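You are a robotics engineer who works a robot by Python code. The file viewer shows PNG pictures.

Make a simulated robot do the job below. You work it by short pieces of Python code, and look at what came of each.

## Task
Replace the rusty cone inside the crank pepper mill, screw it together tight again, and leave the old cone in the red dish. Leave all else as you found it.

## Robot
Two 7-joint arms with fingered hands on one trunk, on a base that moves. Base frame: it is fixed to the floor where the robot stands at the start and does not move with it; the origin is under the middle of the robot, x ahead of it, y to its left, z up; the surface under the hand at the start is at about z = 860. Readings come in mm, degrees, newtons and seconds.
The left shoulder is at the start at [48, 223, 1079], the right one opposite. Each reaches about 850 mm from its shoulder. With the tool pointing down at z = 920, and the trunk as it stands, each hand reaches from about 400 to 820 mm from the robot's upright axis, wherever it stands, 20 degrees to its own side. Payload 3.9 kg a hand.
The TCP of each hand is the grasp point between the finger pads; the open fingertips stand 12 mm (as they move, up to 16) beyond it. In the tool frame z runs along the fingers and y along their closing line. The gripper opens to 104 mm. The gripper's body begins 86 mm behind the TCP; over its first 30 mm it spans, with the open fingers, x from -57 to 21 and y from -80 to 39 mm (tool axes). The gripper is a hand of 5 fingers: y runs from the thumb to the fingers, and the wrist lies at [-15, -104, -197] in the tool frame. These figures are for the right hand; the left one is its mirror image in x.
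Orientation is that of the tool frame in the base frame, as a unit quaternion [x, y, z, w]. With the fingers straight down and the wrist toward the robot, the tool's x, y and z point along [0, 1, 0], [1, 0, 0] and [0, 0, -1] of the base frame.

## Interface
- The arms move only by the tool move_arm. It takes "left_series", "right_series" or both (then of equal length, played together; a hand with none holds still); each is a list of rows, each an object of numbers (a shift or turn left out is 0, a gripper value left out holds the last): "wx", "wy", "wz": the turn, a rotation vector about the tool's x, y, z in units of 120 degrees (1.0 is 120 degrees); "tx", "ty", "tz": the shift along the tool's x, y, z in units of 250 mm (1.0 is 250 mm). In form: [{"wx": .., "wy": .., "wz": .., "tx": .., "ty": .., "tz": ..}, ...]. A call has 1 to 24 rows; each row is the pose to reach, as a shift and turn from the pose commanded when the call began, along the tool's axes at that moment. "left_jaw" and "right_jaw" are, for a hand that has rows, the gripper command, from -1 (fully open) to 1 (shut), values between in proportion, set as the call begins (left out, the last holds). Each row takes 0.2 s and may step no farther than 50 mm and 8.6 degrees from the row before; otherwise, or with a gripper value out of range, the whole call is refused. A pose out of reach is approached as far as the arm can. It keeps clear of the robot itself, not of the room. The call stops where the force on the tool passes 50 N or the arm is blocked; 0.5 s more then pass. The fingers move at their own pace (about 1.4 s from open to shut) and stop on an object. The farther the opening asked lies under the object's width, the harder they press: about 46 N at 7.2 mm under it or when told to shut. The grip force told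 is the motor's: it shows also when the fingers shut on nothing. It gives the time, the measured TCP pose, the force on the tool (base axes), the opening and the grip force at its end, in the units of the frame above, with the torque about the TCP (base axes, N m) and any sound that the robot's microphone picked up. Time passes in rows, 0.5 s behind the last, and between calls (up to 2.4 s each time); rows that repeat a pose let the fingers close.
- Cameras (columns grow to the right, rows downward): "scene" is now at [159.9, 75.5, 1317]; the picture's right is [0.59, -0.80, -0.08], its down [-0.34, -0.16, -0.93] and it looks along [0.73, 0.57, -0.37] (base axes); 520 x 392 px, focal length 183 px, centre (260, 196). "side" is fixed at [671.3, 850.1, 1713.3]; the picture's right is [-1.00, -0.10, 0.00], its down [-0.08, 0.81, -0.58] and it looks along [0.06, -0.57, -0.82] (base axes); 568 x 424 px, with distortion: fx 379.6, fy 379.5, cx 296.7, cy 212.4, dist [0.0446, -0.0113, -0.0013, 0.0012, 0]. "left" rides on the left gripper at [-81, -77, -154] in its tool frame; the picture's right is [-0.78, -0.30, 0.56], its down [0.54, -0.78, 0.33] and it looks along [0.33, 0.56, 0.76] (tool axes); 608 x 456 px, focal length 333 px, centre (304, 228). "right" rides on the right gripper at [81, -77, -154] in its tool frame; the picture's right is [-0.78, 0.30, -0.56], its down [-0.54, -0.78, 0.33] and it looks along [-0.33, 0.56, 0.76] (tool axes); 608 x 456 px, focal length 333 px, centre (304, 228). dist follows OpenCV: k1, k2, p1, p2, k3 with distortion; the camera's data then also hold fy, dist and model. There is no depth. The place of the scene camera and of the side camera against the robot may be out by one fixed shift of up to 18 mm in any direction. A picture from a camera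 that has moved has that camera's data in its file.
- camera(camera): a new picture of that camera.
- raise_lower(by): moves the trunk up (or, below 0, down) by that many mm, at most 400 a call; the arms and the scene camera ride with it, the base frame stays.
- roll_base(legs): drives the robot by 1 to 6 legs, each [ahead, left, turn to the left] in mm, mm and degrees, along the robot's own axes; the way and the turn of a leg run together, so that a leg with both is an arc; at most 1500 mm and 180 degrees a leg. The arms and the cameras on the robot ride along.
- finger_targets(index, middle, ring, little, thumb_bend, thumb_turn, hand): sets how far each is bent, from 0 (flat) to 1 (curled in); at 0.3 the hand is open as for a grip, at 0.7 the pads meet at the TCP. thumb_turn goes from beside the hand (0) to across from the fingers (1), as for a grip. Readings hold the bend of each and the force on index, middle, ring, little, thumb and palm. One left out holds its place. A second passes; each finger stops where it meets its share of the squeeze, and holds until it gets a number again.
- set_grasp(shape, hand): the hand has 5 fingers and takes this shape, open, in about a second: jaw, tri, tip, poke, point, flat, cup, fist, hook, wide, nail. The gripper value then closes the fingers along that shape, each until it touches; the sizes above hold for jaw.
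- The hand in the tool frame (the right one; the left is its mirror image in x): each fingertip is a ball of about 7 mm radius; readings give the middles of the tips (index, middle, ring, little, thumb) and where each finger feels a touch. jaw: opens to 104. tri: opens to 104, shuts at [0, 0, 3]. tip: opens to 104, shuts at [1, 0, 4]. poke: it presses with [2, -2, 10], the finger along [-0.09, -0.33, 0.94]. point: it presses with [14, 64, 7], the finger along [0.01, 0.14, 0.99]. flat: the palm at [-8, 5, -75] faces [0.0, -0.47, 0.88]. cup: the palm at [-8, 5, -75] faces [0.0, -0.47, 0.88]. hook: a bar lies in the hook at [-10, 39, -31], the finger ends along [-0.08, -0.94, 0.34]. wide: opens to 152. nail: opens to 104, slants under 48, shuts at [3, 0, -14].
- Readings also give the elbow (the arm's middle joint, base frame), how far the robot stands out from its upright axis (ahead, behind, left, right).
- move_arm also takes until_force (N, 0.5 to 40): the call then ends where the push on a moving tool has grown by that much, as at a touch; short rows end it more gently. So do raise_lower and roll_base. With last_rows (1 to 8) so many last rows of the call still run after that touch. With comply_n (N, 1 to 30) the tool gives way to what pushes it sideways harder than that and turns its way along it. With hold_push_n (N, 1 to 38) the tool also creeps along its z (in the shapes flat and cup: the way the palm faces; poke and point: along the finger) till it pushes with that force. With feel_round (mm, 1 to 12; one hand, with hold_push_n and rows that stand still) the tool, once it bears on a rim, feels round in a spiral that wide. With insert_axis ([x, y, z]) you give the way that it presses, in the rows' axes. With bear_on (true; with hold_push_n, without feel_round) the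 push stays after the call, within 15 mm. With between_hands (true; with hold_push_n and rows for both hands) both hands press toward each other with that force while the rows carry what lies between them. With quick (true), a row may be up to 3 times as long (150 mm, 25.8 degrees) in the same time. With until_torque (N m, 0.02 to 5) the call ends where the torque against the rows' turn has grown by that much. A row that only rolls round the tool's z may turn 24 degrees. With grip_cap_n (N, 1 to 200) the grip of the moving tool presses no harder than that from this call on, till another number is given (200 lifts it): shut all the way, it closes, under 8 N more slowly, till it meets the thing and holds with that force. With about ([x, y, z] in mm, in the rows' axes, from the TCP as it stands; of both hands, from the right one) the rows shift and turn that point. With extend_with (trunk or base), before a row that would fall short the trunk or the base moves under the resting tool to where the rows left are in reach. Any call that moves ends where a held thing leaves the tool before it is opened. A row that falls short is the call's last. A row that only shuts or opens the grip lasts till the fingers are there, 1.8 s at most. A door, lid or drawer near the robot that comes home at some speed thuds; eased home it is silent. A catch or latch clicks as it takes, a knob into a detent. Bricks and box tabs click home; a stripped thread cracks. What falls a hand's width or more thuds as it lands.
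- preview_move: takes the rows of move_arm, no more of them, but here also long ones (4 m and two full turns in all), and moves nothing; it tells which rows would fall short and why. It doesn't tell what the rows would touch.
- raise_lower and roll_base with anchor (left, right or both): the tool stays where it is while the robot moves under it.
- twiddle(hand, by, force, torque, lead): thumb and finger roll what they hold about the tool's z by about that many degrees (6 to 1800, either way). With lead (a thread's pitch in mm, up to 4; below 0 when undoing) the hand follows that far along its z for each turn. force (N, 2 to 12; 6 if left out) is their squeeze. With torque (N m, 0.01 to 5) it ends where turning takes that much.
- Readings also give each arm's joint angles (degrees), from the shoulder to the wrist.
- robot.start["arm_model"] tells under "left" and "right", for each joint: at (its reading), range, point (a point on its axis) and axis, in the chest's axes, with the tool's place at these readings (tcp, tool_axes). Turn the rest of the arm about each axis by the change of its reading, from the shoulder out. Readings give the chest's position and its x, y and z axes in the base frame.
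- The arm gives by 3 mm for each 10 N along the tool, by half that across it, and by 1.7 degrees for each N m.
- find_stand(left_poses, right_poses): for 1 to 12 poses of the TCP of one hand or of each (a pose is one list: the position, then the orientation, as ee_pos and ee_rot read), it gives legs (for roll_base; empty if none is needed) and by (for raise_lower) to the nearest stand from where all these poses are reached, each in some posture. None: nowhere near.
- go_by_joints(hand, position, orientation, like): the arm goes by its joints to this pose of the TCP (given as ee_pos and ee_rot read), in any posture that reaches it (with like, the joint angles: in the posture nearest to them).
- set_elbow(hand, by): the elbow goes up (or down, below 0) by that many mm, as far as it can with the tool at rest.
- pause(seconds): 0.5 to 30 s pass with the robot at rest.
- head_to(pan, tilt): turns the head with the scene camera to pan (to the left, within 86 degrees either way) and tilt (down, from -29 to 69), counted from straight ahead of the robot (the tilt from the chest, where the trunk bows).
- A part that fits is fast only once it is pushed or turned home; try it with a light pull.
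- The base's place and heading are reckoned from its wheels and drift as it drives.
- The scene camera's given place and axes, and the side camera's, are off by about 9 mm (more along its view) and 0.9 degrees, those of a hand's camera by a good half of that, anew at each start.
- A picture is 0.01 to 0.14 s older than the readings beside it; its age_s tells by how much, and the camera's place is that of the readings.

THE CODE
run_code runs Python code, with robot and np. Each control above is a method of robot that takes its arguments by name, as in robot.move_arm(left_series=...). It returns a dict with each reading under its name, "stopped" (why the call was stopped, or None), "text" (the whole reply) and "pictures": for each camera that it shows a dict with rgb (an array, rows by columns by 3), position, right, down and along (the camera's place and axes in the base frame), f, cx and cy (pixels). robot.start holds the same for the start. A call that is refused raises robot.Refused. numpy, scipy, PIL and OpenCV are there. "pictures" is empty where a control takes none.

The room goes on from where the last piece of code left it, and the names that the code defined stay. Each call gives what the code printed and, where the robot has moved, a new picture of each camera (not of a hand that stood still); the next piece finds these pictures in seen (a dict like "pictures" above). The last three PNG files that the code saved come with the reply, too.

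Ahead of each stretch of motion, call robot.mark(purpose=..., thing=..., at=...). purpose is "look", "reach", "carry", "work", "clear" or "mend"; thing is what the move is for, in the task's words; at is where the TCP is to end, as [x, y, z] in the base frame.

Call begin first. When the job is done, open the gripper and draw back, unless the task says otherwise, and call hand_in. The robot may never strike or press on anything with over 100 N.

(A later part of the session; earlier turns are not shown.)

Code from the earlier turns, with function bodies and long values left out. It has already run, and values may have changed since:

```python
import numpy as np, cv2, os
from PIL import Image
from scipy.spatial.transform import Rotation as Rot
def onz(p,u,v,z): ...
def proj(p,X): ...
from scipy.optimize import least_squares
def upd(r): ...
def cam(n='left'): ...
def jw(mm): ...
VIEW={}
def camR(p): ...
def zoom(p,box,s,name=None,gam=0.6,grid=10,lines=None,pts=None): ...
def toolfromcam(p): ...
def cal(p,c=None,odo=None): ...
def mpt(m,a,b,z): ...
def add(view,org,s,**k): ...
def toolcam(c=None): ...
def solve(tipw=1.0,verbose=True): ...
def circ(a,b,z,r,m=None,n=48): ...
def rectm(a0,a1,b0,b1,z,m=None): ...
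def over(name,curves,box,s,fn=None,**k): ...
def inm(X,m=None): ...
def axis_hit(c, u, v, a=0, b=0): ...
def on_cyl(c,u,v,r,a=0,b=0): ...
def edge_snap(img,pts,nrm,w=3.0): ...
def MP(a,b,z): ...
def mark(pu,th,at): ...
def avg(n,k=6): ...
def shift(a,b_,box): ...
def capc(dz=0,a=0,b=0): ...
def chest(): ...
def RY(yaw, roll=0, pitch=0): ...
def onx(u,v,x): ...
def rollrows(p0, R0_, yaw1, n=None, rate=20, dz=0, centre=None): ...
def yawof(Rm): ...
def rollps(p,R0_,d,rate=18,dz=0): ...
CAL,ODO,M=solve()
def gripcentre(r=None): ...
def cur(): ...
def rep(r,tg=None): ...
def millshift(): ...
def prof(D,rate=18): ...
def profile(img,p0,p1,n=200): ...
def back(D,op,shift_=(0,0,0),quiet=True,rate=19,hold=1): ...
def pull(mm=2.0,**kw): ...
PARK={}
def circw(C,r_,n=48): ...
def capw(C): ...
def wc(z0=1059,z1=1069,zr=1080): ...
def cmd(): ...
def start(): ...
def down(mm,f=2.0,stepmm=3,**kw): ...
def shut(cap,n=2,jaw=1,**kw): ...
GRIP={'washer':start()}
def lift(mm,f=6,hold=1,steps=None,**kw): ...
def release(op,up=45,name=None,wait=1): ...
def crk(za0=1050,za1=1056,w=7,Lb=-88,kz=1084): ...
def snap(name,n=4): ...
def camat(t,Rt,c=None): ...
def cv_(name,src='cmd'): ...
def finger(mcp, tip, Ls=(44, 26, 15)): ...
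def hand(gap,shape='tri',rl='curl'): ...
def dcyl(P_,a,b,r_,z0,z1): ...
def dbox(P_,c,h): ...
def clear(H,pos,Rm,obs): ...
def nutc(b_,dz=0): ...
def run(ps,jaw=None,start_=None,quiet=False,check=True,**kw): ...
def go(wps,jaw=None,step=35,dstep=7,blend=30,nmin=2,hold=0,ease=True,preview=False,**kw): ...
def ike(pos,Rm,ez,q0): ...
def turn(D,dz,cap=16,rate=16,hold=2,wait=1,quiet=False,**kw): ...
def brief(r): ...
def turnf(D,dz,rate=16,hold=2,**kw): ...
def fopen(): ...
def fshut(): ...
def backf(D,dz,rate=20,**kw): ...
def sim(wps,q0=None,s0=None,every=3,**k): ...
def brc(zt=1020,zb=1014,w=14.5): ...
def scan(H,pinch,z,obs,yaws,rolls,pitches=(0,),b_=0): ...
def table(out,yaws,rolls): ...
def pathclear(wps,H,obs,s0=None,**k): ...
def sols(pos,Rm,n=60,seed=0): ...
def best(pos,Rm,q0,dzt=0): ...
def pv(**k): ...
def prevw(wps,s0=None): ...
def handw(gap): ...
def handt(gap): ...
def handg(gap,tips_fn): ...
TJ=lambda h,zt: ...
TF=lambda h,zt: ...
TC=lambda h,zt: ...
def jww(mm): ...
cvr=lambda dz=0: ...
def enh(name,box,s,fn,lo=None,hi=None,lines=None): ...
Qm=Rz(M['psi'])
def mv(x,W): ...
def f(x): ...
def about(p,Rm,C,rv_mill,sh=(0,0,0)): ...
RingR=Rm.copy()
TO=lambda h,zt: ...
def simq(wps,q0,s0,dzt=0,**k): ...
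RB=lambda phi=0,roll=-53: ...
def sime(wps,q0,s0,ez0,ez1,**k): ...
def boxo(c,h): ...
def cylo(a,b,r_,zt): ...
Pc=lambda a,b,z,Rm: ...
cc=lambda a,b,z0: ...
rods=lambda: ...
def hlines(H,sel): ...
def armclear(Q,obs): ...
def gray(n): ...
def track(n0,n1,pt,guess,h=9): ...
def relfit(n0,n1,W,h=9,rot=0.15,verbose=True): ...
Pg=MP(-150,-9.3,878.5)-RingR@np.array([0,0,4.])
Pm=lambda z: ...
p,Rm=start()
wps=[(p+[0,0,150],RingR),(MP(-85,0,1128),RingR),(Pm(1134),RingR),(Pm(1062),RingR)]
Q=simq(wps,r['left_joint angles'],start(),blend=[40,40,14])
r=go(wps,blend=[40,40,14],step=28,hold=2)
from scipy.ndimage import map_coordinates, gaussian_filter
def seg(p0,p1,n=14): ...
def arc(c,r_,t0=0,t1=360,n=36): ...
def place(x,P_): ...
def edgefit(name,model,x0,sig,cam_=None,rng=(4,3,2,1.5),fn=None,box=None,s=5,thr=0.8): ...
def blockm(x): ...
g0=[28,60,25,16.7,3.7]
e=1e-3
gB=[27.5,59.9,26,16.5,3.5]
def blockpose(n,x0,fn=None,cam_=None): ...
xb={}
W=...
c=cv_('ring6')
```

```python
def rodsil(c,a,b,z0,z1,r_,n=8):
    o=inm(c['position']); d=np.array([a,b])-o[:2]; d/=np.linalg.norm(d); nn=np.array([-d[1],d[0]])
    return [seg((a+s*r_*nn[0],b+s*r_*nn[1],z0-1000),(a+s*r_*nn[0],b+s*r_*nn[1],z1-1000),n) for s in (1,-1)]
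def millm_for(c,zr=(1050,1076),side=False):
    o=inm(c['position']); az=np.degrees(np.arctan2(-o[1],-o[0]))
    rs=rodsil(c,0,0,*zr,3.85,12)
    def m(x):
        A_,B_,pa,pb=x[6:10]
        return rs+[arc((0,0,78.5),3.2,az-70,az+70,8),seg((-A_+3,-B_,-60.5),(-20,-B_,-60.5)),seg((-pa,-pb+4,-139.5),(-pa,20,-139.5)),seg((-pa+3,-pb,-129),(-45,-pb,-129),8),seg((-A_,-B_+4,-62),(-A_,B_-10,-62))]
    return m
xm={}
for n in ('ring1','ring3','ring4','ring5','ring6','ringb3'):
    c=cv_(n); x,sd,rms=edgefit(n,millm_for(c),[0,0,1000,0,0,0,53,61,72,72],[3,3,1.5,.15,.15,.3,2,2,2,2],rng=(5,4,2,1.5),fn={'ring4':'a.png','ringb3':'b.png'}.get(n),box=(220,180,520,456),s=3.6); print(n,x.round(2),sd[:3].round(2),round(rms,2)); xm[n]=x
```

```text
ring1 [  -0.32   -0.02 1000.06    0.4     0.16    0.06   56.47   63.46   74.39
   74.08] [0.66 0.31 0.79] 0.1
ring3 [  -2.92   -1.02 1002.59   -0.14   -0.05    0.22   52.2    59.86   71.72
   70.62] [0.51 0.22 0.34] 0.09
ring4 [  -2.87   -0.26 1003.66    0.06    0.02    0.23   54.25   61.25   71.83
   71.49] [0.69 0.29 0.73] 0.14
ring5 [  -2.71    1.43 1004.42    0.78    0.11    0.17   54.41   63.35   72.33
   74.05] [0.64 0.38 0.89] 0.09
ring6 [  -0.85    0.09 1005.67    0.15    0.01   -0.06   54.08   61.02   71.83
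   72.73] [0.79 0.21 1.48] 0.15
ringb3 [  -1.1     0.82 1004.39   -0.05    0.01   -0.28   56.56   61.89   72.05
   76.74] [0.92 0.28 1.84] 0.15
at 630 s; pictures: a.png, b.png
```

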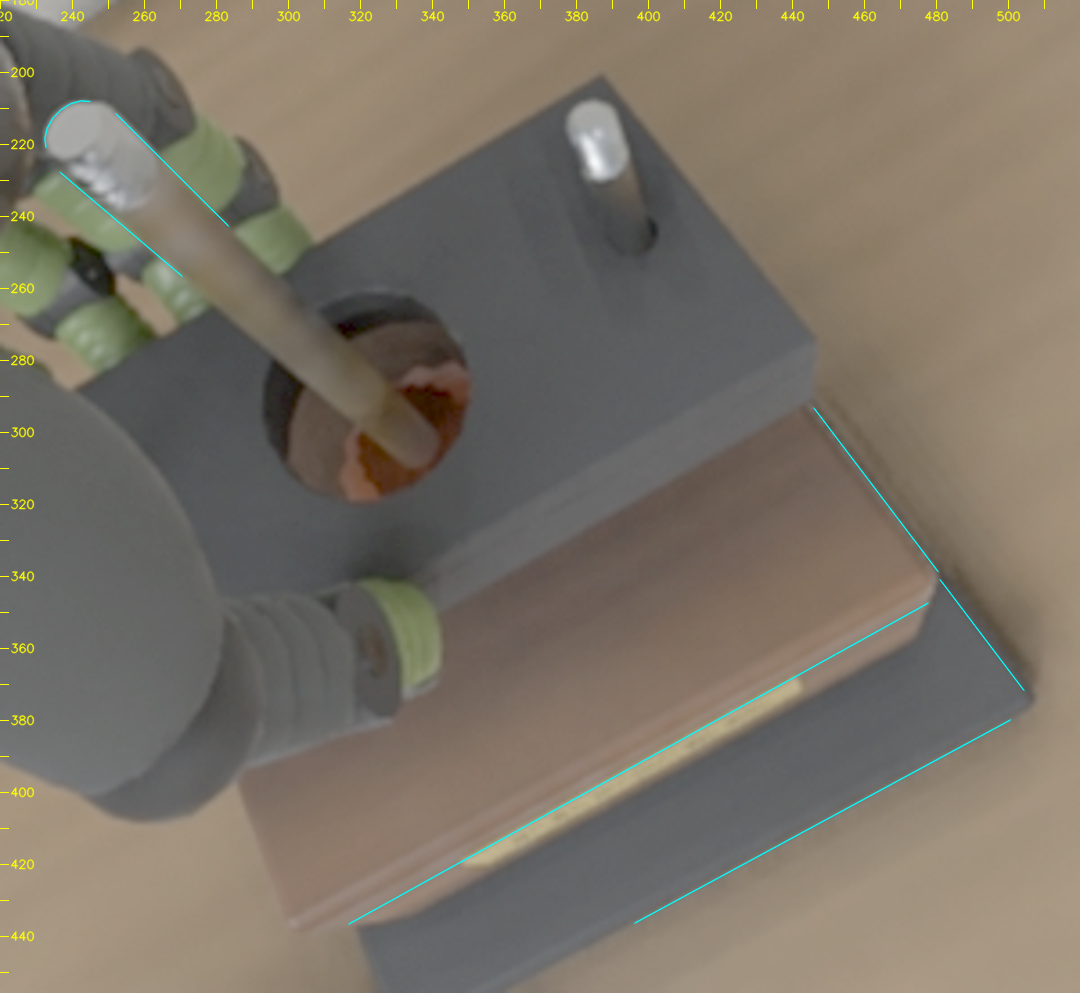

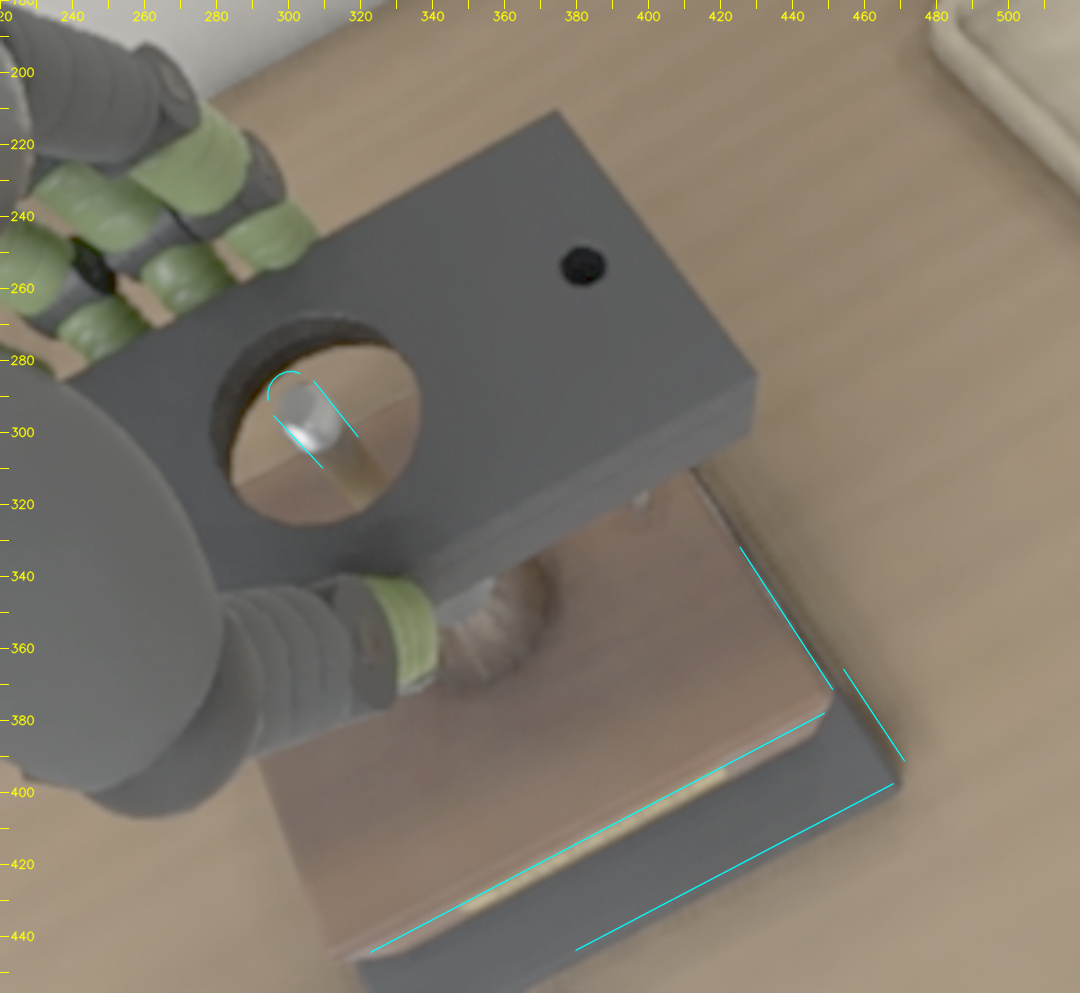

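```python
ims=[]
for n,cx,cy in (('ring3',187,164),('ring4',242,216),('ring5',277,248),('ring6',314,275),('ringb3',305,294),('ringb3',397,318)):
    c=cv_(n); ims.append(zoom(VIEW[n],(cx-18,cy-18,cx+18,cy+18),11,grid=5,gam=.7,lines=[proj(c,circ(0,0,1078.5,3.3)),proj(c,circ(0,-47.9,941,3))]))
Image.fromarray(np.vstack([np.hstack(ims[:3]),np.hstack(ims[3:])])).save('a.png')
for i in range(3): print(inm(cur()[0])-inm(start()[0]))
```

```text
[ 1.38 -1.31  1.34]
[ 1.38 -1.31  1.34]
[ 1.38 -1.31  1.34]
at 630 s; pictures: scene, side, a.png
```

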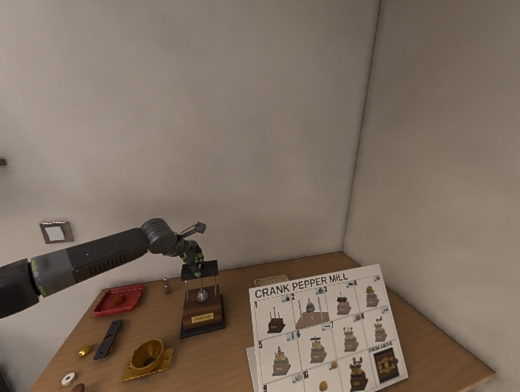

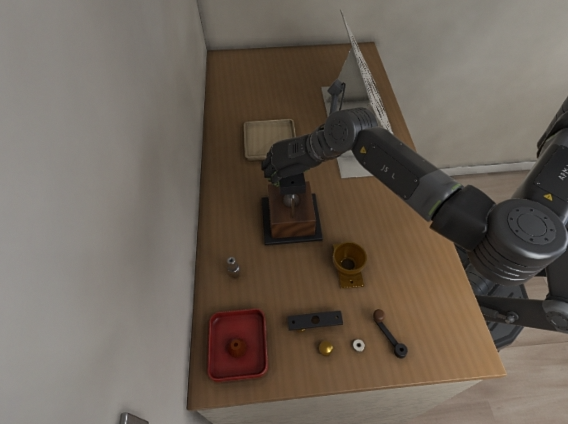

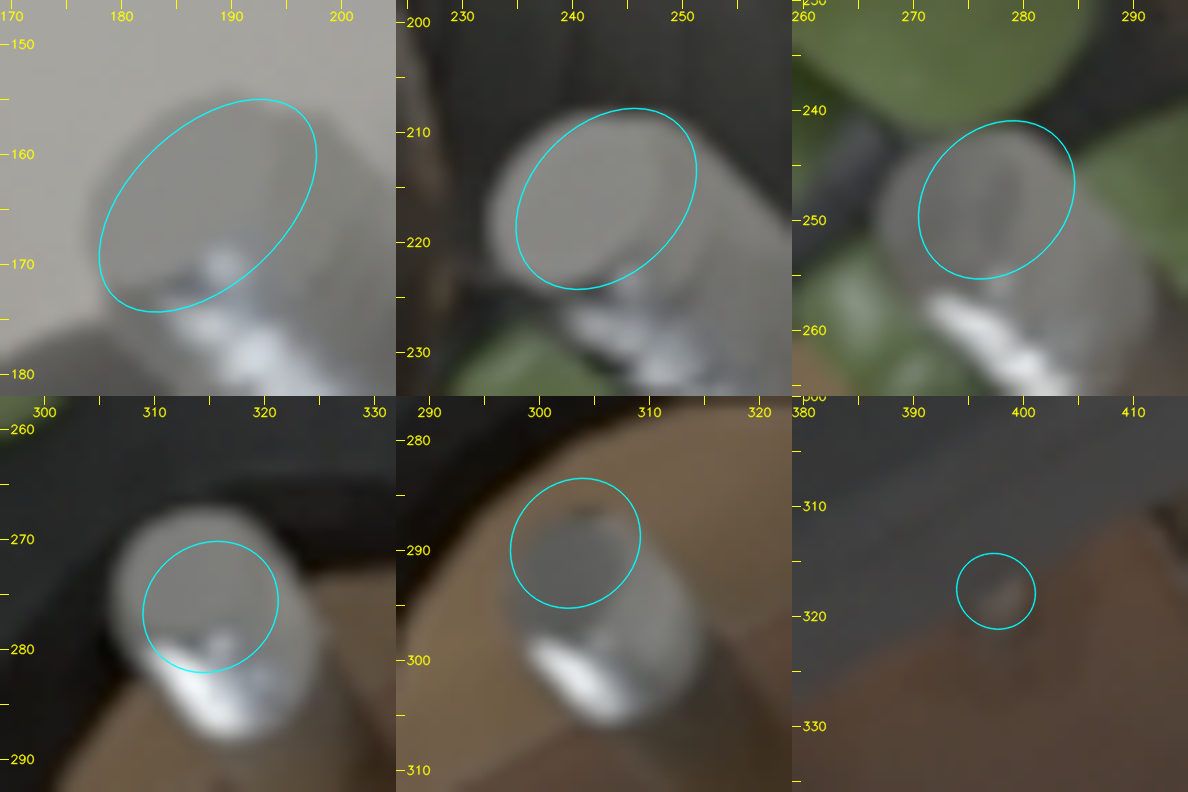

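```python
for n,d,ze in (('ring3',(-1.7,-.5),.6),('ring4',(-2,0),.6),('ring5',(-3,.7),-.8),('ring6',(-2,-2.3),-.4),('ringb3',(-.2,4.2),1.3)):
    c=cv_(n); q=proj(c,MP(0,0,1078.5))+d; X=inm(onz(c,*q,1079-ze)); x=xb[n]
    bot=x[:2]+26*np.radians([-x[4],x[3]]); mid=(bot+x[:2])/2
    print(n,'rod',X[:2].round(2),'block mid-rod',(mid-X[:2]).round(2),'bottom-rod',(bot-X[:2]).round(2),'yaw',x[5].round(2))
```

```text
ring3 rod [0.76 0.49] block mid-rod [-0.74 -0.14] bottom-rod [-0.88 -0.13] yaw 0.95
ring4 rod [0.6  0.71] block mid-rod [-1.13  0.16] bottom-rod [-1.23  0.76] yaw 0.93
ring5 rod [-0.4   0.98] block mid-rod [-0.36  0.58] bottom-rod [-0.4   1.35] yaw 0.69
ring6 rod [1.25 0.34] block mid-rod [-2.27  1.82] bottom-rod [-2.31  2.21] yaw 1.22
ringb3 rod [-1.72  1.14] block mid-rod [1.6  0.09] bottom-rod [1.64 0.62] yaw 1.5
at 630 s; pictures: none, as the robot has not moved
```

```python
p,Rm=start(); Cb=MP(0,0,1044); mark('work','ring block of the pepper mill',Pm(958))
ps=[about(p,Rm,Cb,np.array([-2.6,0,-.65])*k,(-1.6*k,-1.4*k,-h)) for k,h in ((.5,2),(1,5),(1,8),(1,10.5),(1,12.5),(1,14.5),(1,16.5),(1,18.5),(1,21),(1,24),(1,28),(1,32),(1,36))]
r=run(ps,until_force=3.5); snap('ringb4',8)
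x=blockpose('ringb4',[0,0,1069.8-(p[2]-start()[0][2]),0,0,0],'a.png')
```

```text
t 632.7 stop stopped in row 10 (left hand): the force on the tool changed by as much as was asked; the commanded pose now lies on the row's line, as far along as the tool got | mill [  -1.89    2.93 1050.05] yaw -6.6 err [-0.44 -0.31 20.44] rot [-0.34  0.33  0.01] F [-0.29  0.57 -3.  ]  Tq [-0.08 -0.03 -0.03] gap 36.8 gf 46.0 ff [22.7, 13.9, 7.3, 4.1, 47.2, 0.1] tips [[-6.8, 30.9, 3.6], [11.7, 30.7, 4.5], [0.9, -31.3, 3.9]] [[-7.0, 29.0, 4.0], [10.9, 26.8, 3.6], [27.5, 25.9, 0.5], [42.9, 24.3, -12.6], [2.2, -27.4, 3.0]]
   > stopped in row 10 (left hand): the force on the tool changed by as much as was asked; the commanded pose now lies on the row's line, as far along as the tool got
   joints [85.8, 102.3, -88.1, 104.3, 69.4, -49.3, 64.0] elbow [ 495.  470. 1245.]
ringb4 [  -1.83    1.55 1052.34   -2.56   -0.64   -0.7 ] sd [0.1  0.05 0.21 0.28 0.15 0.14] 0.19
at 633 s; pictures: scene, left, side, a.png
```

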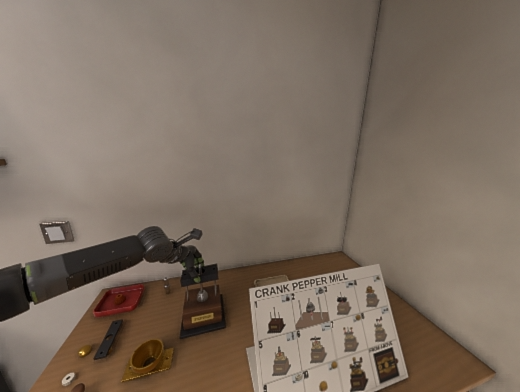

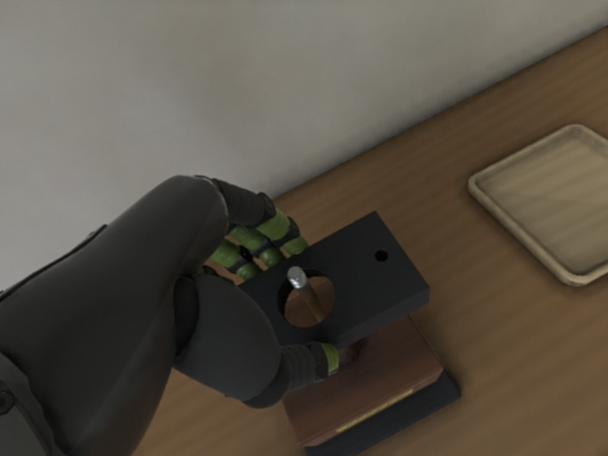

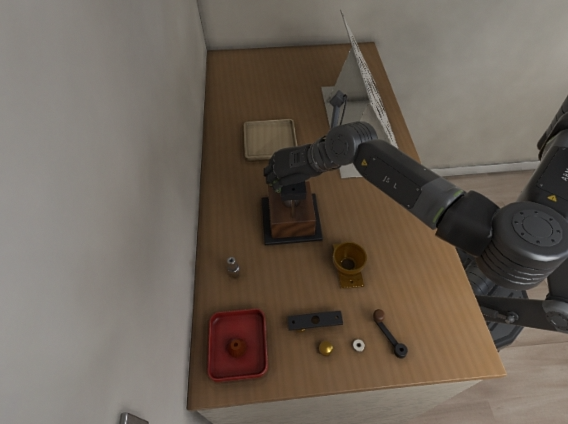

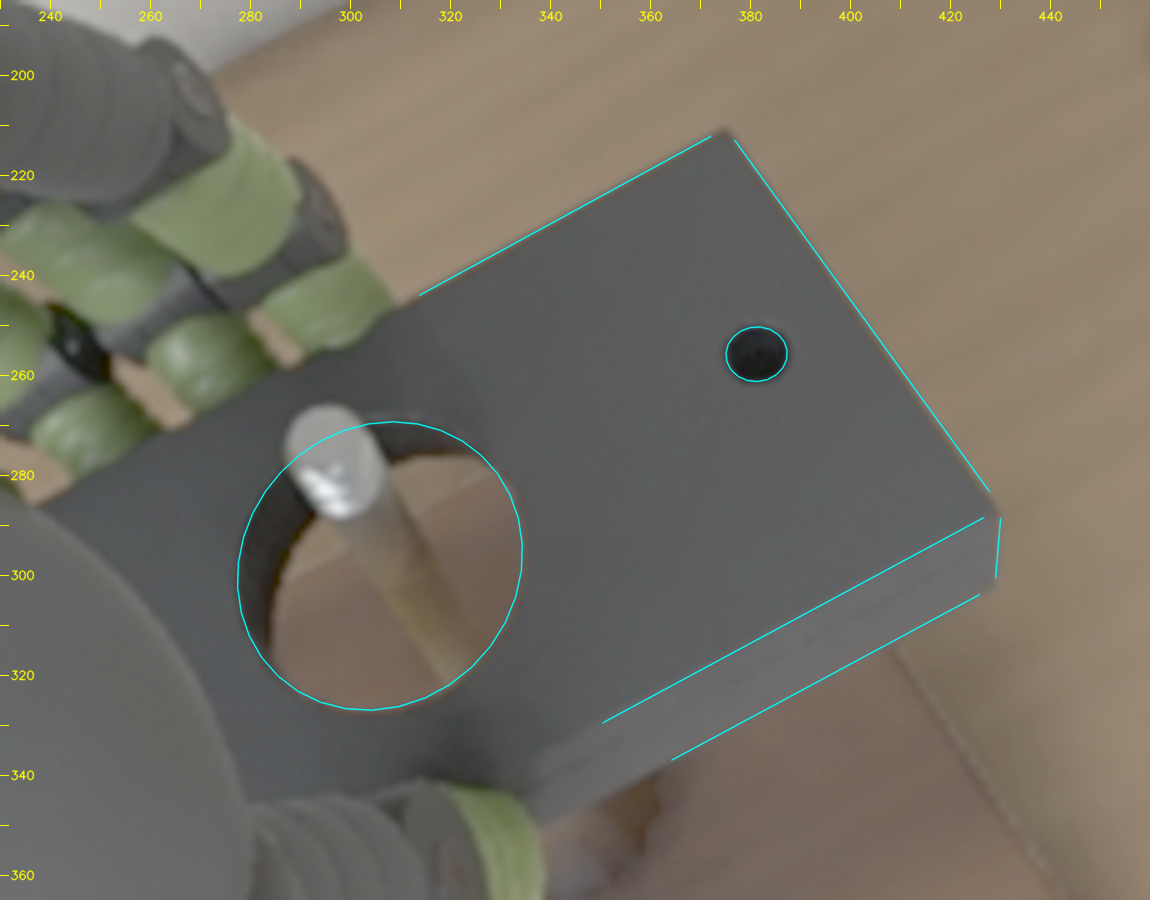

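```python
def holes(n,x,toppx,ze):
    c=cv_(n); X=inm(onz(c,*toppx,1079-ze)); Rb_=Rot.from_rotvec(np.radians(x[3:6]-np.array([0,0,.85]))).as_matrix()
    for b in (-47.9,47.9):
        h=Rb_@np.array([0,b,-26])+x[:3]; print(n,'hole',b,(h[:2]-X[:2]-[0,b]-[-.75,.2]).round(2),'z',(h[2]+ze-1).round(1))
    print('rod',X.round(2))
zoom(VIEW['ringb4'],(277,256,313,292),12,'a.png',grid=5,gam=.7,lines=[proj(cv_('ringb4'),circ(0,0,1078.5,3.3))])
print(inm(cur()[0])-inm(start()[0]), proj(cv_('ringb4'),MP(0,0,1078.5)))
holes('ringb4',x,(294.7,273.3),0.0); xb['ringb4']=x
```

```text
[-0.47 -0.29  1.4 ] [293.68 274.  ]
ringb4 hole -47.9 [-1.92  0.89] z 1027.5
ringb4 hole 47.9 [0.7  0.76] z 1023.2
rod [  -0.2    -0.64 1079.  ]
at 633 s; pictures: scene, side, a.png
```

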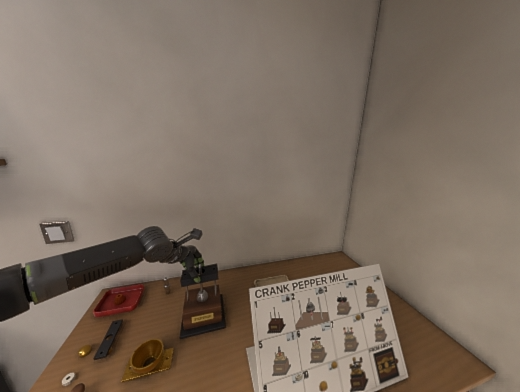

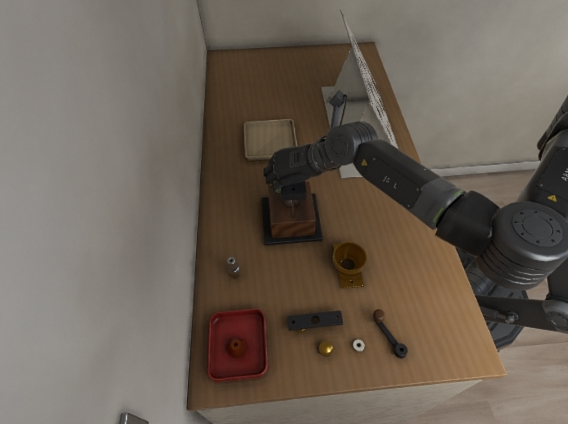

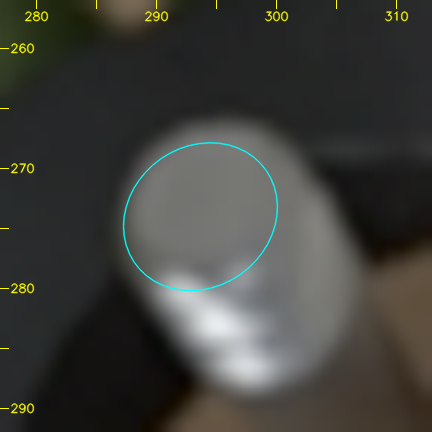

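```python
p,Rm=start(); CL=MP(0,47.9,1026)
def mk(k,h,t):
    p1,R1=about(p,Rm,CL,(0,0,1.4*k),(-.35*k,-.7*k,0)); return about(p1,R1,MP(0,0,1026),(t,0,0),(0,0,-h))
ps=[mk(*a_) for a_ in ((.6,-.6,.3),(1,-.6,.5),(1,0,.6),(1,1,.9),(1,2.5,1.3),(1,4.5,1.6),(1,7,1.8),(1,10,1.8),(1,14,1.8),(1,18,1.8),(1,23,1.8),(1,28,1.8))]
r=run(ps,until_force=3.5); snap('ringb5',8)
x=blockpose('ringb5',[0,0,1052.3-(p[2]-start()[0][2]),0,0,0],'a.png')
```

```text
t 635.5 stop None | mill [   0.16    1.55 1022.22] yaw -5.5 err [ 0.84 -0.23  1.5 ] rot [ 0.04 -0.09 -0.24] F [ 0.02  1.53 -5.1 ]  Tq [ 0.03  0.   -0.05] gap 36.7 gf 46.1 ff [23.1, 13.7, 6.2, 2.2, 44.9, 0.0] tips [[-6.8, 30.9, 3.6], [10.3, 30.8, 3.6], [-0.2, -31.8, 3.5]] [[-8.0, 28.8, 4.0], [10.3, 27.7, 4.2], [26.6, 25.3, -0.1], [41.7, 23.6, -11.6], [0.5, -28.1, 2.5]]
   joints [83.2, 100.6, -90.3, 104.2, 63.8, -47.6, 69.3] elbow [ 501.  464. 1244.]
ringb5 [  -1.13   -0.77 1024.25    0.12   -0.09    1.01] sd [0.1  0.06 0.22 0.29 0.14 0.14] 0.19
at 636 s; pictures: scene, left, side, a.png
```

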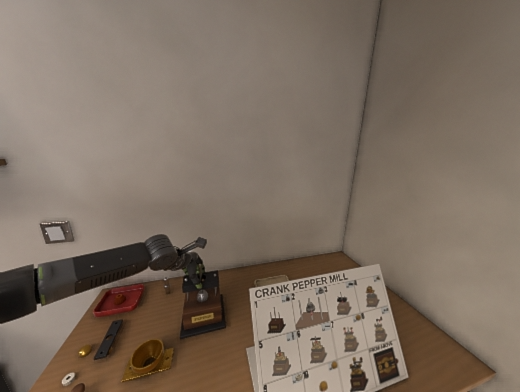

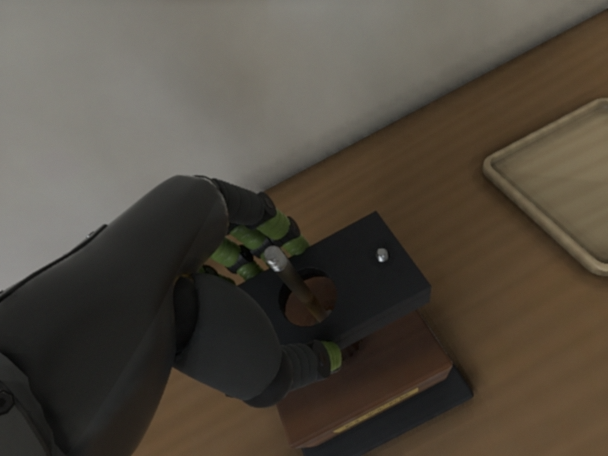

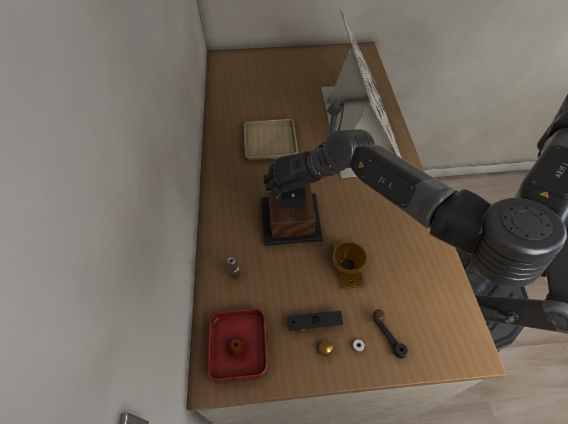

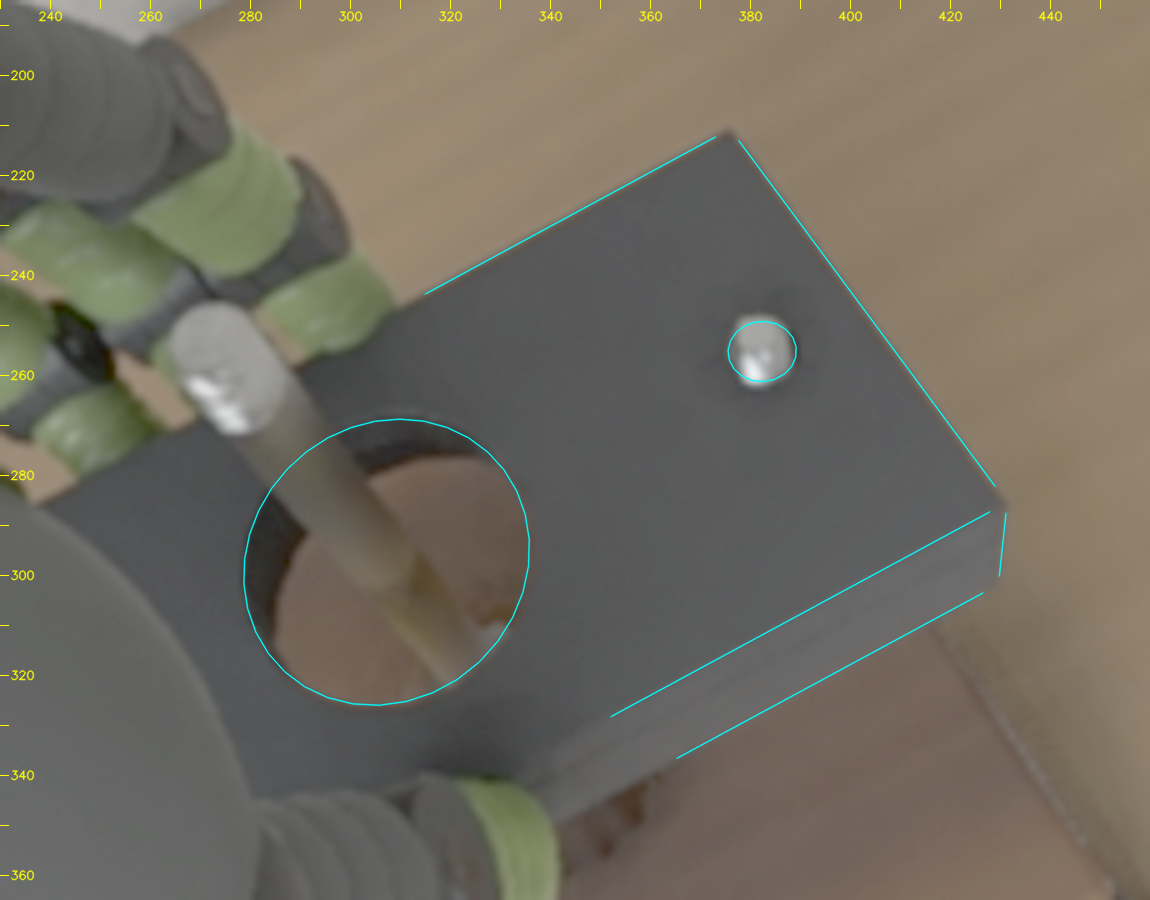

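```python
p,Rm=start(); sh=Qm@np.array([0,0.5,0])
hs=list(np.arange(4,53,4.8))+[55,57,59,61,62.5,64]
r=run([(p+sh-[0,0,h],Rm) for h in hs],until_force=5.5); snap('ringb6',8)
x=blockpose('ringb6',[0,0,1024.2-(p[2]-start()[0][2]),0,0,0],'a.png'); millshift(); print(r['left_touch'])
```

```text
t 639.5 stop stopped in row 17 (left hand): the force on the tool changed by as much as was asked; the commanded pose now lies on the row's line, as far along as the tool got | mill [ -0.35   1.06 962.62] yaw -5.5 err [ 0.54 -1.31  5.82] rot [ 0.06  0.18 -0.22] F [ 2.16  1.48 -3.3 ]  Tq [-0.05  0.08 -0.05] gap 36.7 gf 46.2 ff [23.5, 13.7, 6.5, 2.3, 44.4, 0.1] tips [[-6.8, 30.9, 3.6], [10.3, 30.8, 3.6], [-1.0, -31.9, 3.6]] [[-6.7, 29.2, 3.8], [10.5, 27.0, 4.1], [26.8, 25.3, -0.3], [41.8, 23.8, -11.8], [-0.2, -28.2, 2.9]]
   > stopped in row 17 (left hand): the force on the tool changed by as much as was asked; the commanded pose now lies on the row's line, as far along as the tool got
   joints [78.0, 98.3, -96.4, 101.9, 56.4, -38.0, 77.4] elbow [ 511.  456. 1243.]
ringb6 [ -0.99   0.1  965.48  -0.03   0.4    0.91] sd [0.1  0.05 0.21 0.35 0.17 0.16] 0.21
mill shift px [0.02 0.01 1.  ] [-0.21  0.3   0.91]
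[[-6.7, 29.2, 3.8], [10.5, 27.0, 4.1], [26.8, 25.3, -0.3], [41.8, 23.8, -11.8], [-0.2, -28.2, 2.9]]
at 639 s; pictures: scene, left, side, a.png
```

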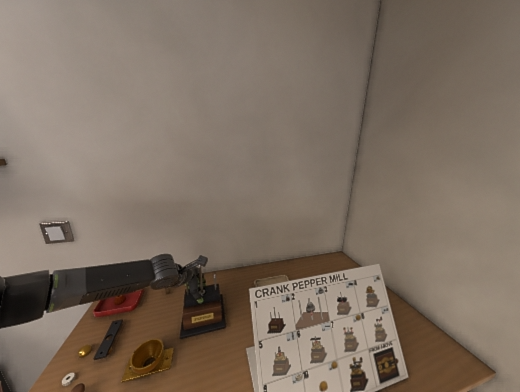

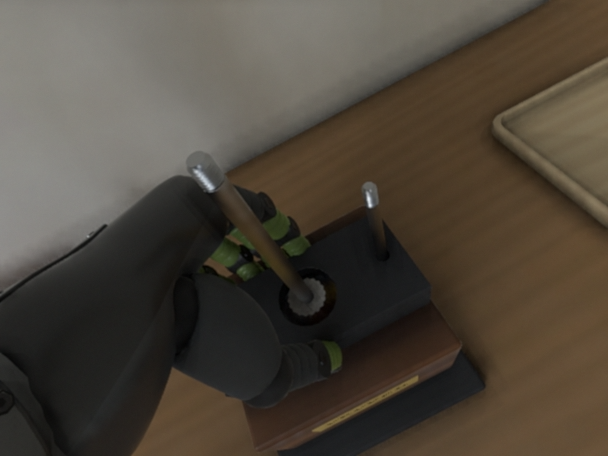

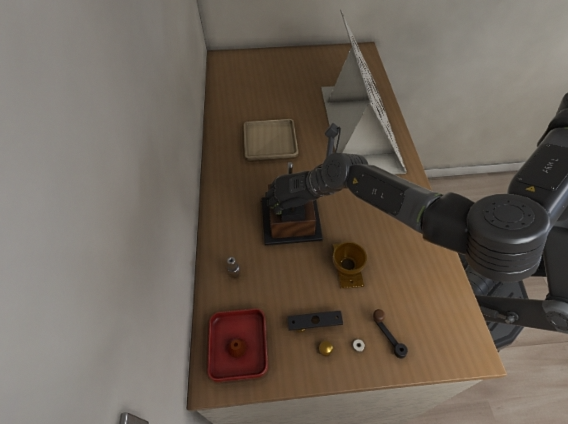

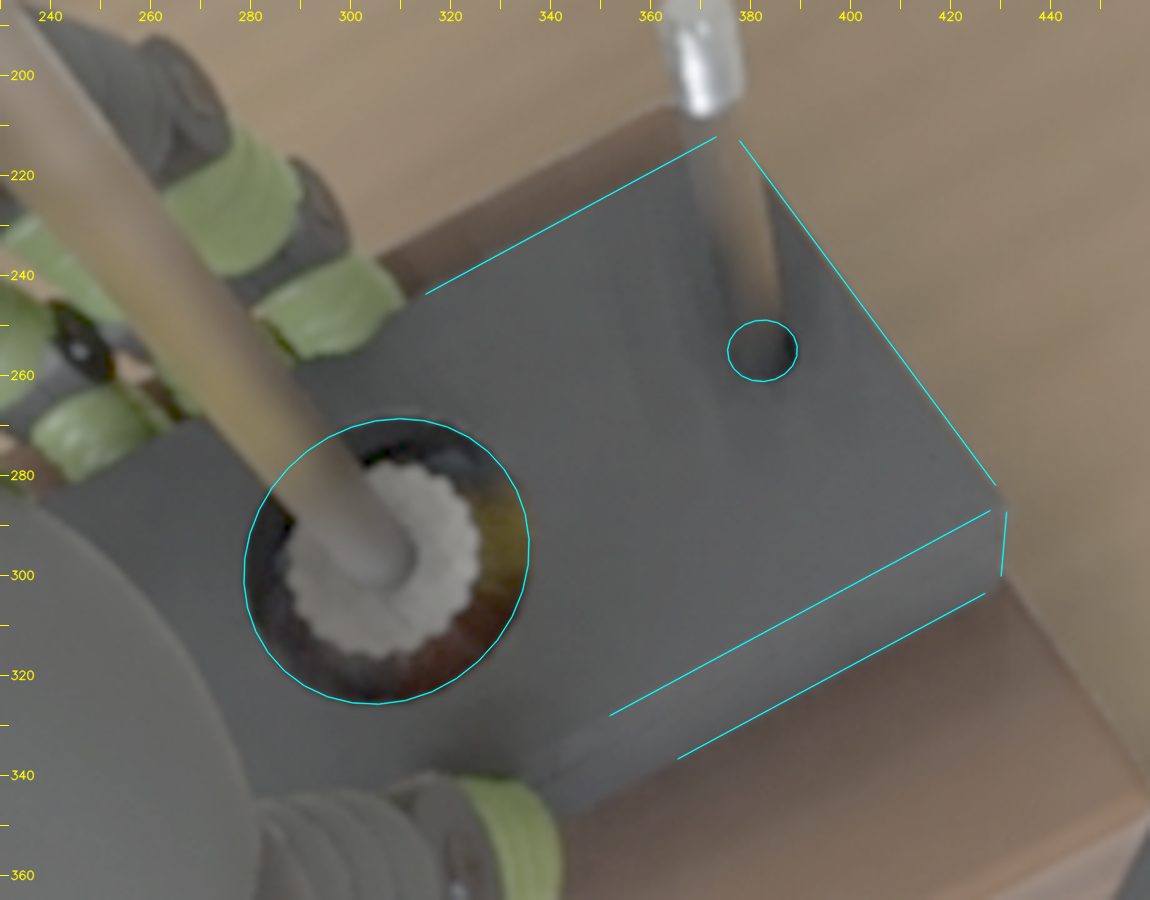

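```python
p,Rm=start(); mark('clear','ring block of the pepper mill',p+[0,0,95])
r=run([(p,Rm)]*2+[(p+[0,0,h],Rm) for h in (4,12,26,46,66,82,90)],jaw=jw(82)); snap('ringb7',6)
x=blockpose('ringb7',[0,0,966,0,0,0])
pH,RH=PARK['hopper']; mark('reach','hopper of the pepper mill',pH)
wps=[(MP(0,78,1068),RY(-22,14)),(MP(-85,128,1050),RY(-40,18)),(pH+[0,0,80],RH),(pH+[0,0,48],RH)]
res=pathclear(wps,handg(94,TJ),['rod','rodL','rodR','ring','hopP'],blend=25)
Q=simq(wps+[(pH,RH)],r['left_joint angles'],start(),blend=25); print(Q[::3].round(0).astype(int))
if min(x[0][0] for x in res)>15 and Q[:,7].max()<1:
    r=go(wps,jaw=jw(96),blend=25,step=30,hold=1)
    r=upd(robot.set_grasp(shape='tri',hand='left')); snap('hopb1',8)
    over('hopb1',[circ(-125.5,148.8,903,40),rectm(-153.5,-97.5,88.8,208.8,863.6)],(200,200,440,456),4,'a.png')
```

```text
t 643.2 stop None | mill [  -1.06    3.03 1050.4 ] yaw -5.4 err [-0.26  0.26 -1.55] rot [ 0.05 -0.02 -0.13] F [ 0.38  0.33 -0.6 ]  Tq [-0.01 -0.01 -0.01] gap 79.8 gf 0.1 ff [0.1, 0.1, 0.0, 0.0, 0.0, 0.0] tips [[-5.4, 48.0, 3.3], [11.2, 48.5, 4.1], [0.2, -48.9, 3.0]] 
   joints [81.8, 101.3, -84.3, 104.8, 66.9, -51.6, 66.8] elbow [ 497.  467. 1247.]
ringb7 [  0.48  -0.28 967.77  -0.78   1.4    0.84] sd [0.11 0.05 0.36 0.55 0.23 0.18] 0.16
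min clear ((25.7, 'rodL', 'index'), array([ -41.,  102., 1059.]))
[[  82  103  -84  103   71  -51   59    0  492  474 1249  690  244 1236]
 [  87  112  -86   98   96  -51   16    0  450  508 1247  699  335 1250]
 [  96  124  -98  102  113  -54  -12    0  389  540 1222  659  404 1206]
 [ 104  127 -117   98  118  -48  -26    0  373  542 1186  643  428 1107]]
t 646.5 stop None | mill [-124.93  150.75  945.5 ] yaw -41.9 err [ 0.05  0.71 -0.25] rot [-0.06 -0.29  0.1 ] F [ 0.38 -1.1  -0.6 ]  Tq [-0.03 -0.01 -0.01] gap 94.2 gf 0.1 ff [0.0, 0.0, 0.0, 0.1, 0.0, 0.0] tips [[-6.2, 55.5, 4.1], [11.1, 55.2, 4.1], [-0.1, -55.9, 3.0]] 
   joints [101.4, 127.5, -114.9, 99.4, 118.8, -47.5, -25.2] elbow [ 373.  543. 1200.]
at 647 s; pictures: scene, left, side, a.png
```

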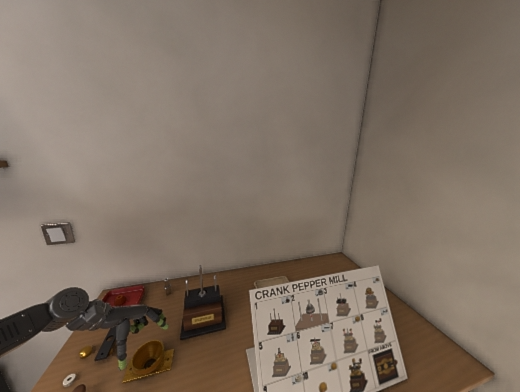

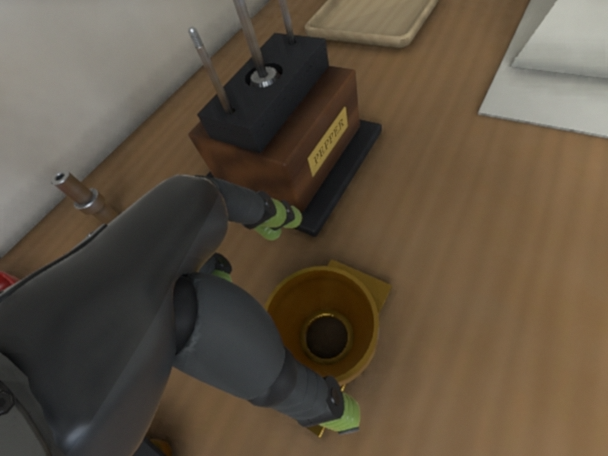

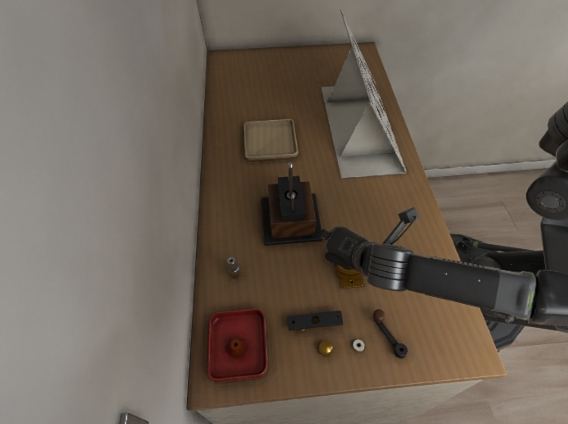

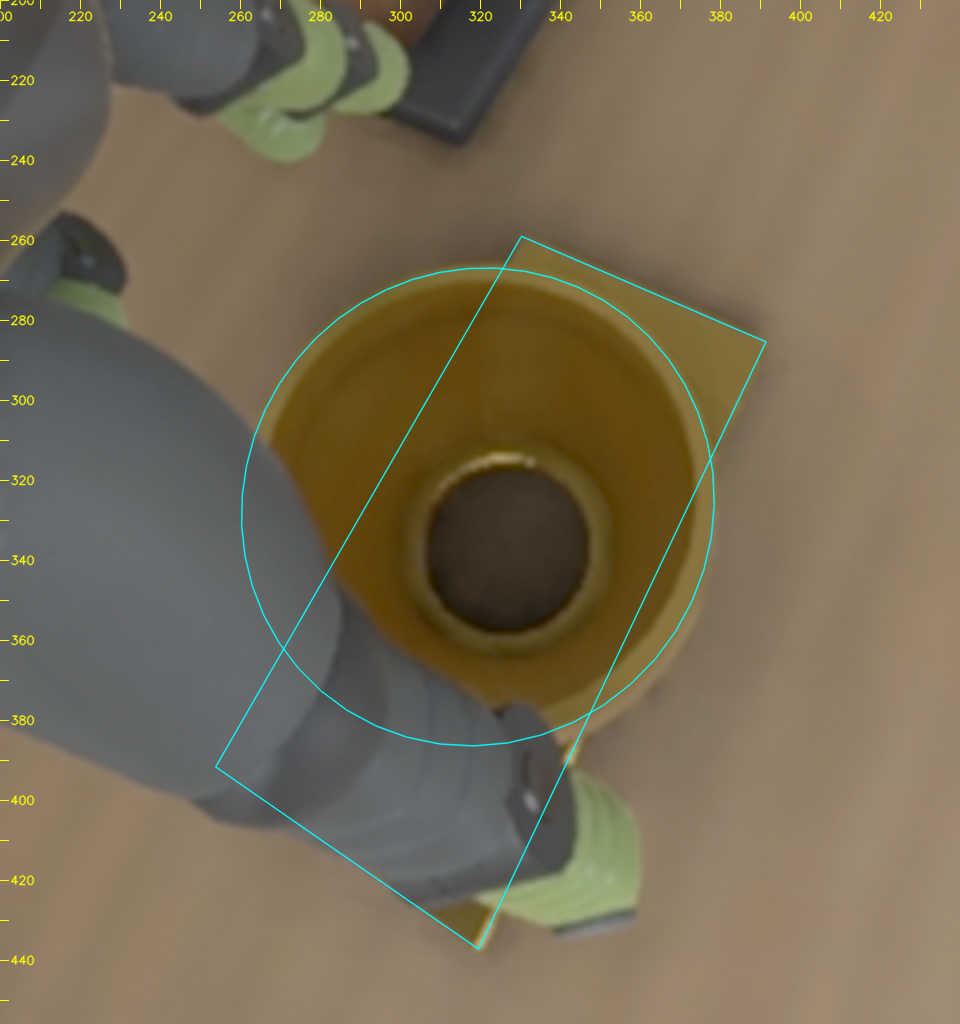

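```python
p,Rm=start(); tg=pH+Qm@np.array([-.3,0,.3])
r=run([(p+(tg-p)*f_,RH) for f_ in list(np.linspace(.1,1,10))+[1]],until_force=3,jaw=jw(94))
assert not r['stopped']
r=shut(22,n=3); snap('hopb2',8)
gH,GH=GRIP['hopper']; mark('carry','hopper of the pepper mill',gH)
p,Rm=start()
wps=[(p+[0,0,140],GH),(MP(-70,80,1140),GH),(np.r_[gH[:2],1152],GH),(gH+[0,0,70],GH)]
Q=simq(wps,r['left_joint angles'],start(),blend=[40,40,14]); print(Q[::3].round(0).astype(int))
r=go(wps,blend=[40,40,14],step=28,hold=3); snap('hopb3',10)
for n,fn in (('hop4','a.png'),('hopb3','b.png')): zoom(VIEW[n],(220,200,450,456),4.3,fn)
```

```text
t 649.8 stop None | mill [-127.04  149.78  897.21] yaw -41.9 err [-1.76 -0.26 -0.84] rot [-0.06 -0.25  0.09] F [0.22 0.06 0.3 ]  Tq [-0.01  0.   -0.01] gap 95.3 gf 0.1 ff [0.1, 0.1, 0.0, 0.1, 0.0, 0.0] tips [[-8.1, 51.3, 5.3], [8.8, 53.7, 3.8], [-0.1, -55.2, 2.5]] 
   joints [106.4, 126.5, -125.0, 95.7, 119.8, -43.2, -30.8] elbow [ 378.  537. 1184.]
t 652.4 stop None | mill [-126.46  148.77  897.94] yaw -41.9 F [-1.26  0.78 -0.6 ] Fm [-0.14  0.18 -0.03] Tq [0.07 0.06 0.03] gap 77.4 gf 21.9 ff [6.0, 12.8, 0.0, 0.0, 19.8, 0.1] tips [[-7.2, 45.8, 5.6], [8.2, 46.1, 3.7], [-1.9, -40.8, 3.9]] [[-6.9, 41.4, -4.3], [8.7, 40.8, 2.4], None, None, [-1.0, -36.8, 4.7]]
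[[ 105  126 -122   96  120  -45  -29    0  380  539 1188  643  428 1087]
 [  97  128 -103  102  119  -54  -19    0  367  548 1218  643  427 1183]
 [  93  120  -87  100  117  -62   -7    0  408  532 1238  674  390 1268]
 [  92  105  -78   89  113  -67    1    0  480  485 1247  728  327 1319]
 [  89   95  -82   80  114  -61   -1    0  519  445 1248  771  281 1283]]
t 657.4 stop None | mill [   0.49    1.35 1073.74] yaw -41.9 err [-0.4   0.23  0.04] rot [0.12 0.07 0.07] F [-0.68  0.66 -2.5 ] Fm [-0.    0.28 -2.95] Tq [ 0.04 -0.01  0.04] gap 77.4 gf 22.2 ff [5.9, 13.4, 0.0, 0.0, 19.4, 0.1] tips [[-7.2, 45.8, 5.6], [8.2, 46.1, 3.7], [0.8, -40.6, 4.1]] [[-8.7, 40.3, -4.3], [8.9, 42.0, 2.8], None, None, [-0.8, -36.0, 4.1]]
   joints [80.3, 96.7, -80.3, 81.4, 117.6, -54.6, -4.2] elbow [ 515.  448. 1249.]
at 657 s; pictures: scene, left, side, a.png, b.png
```

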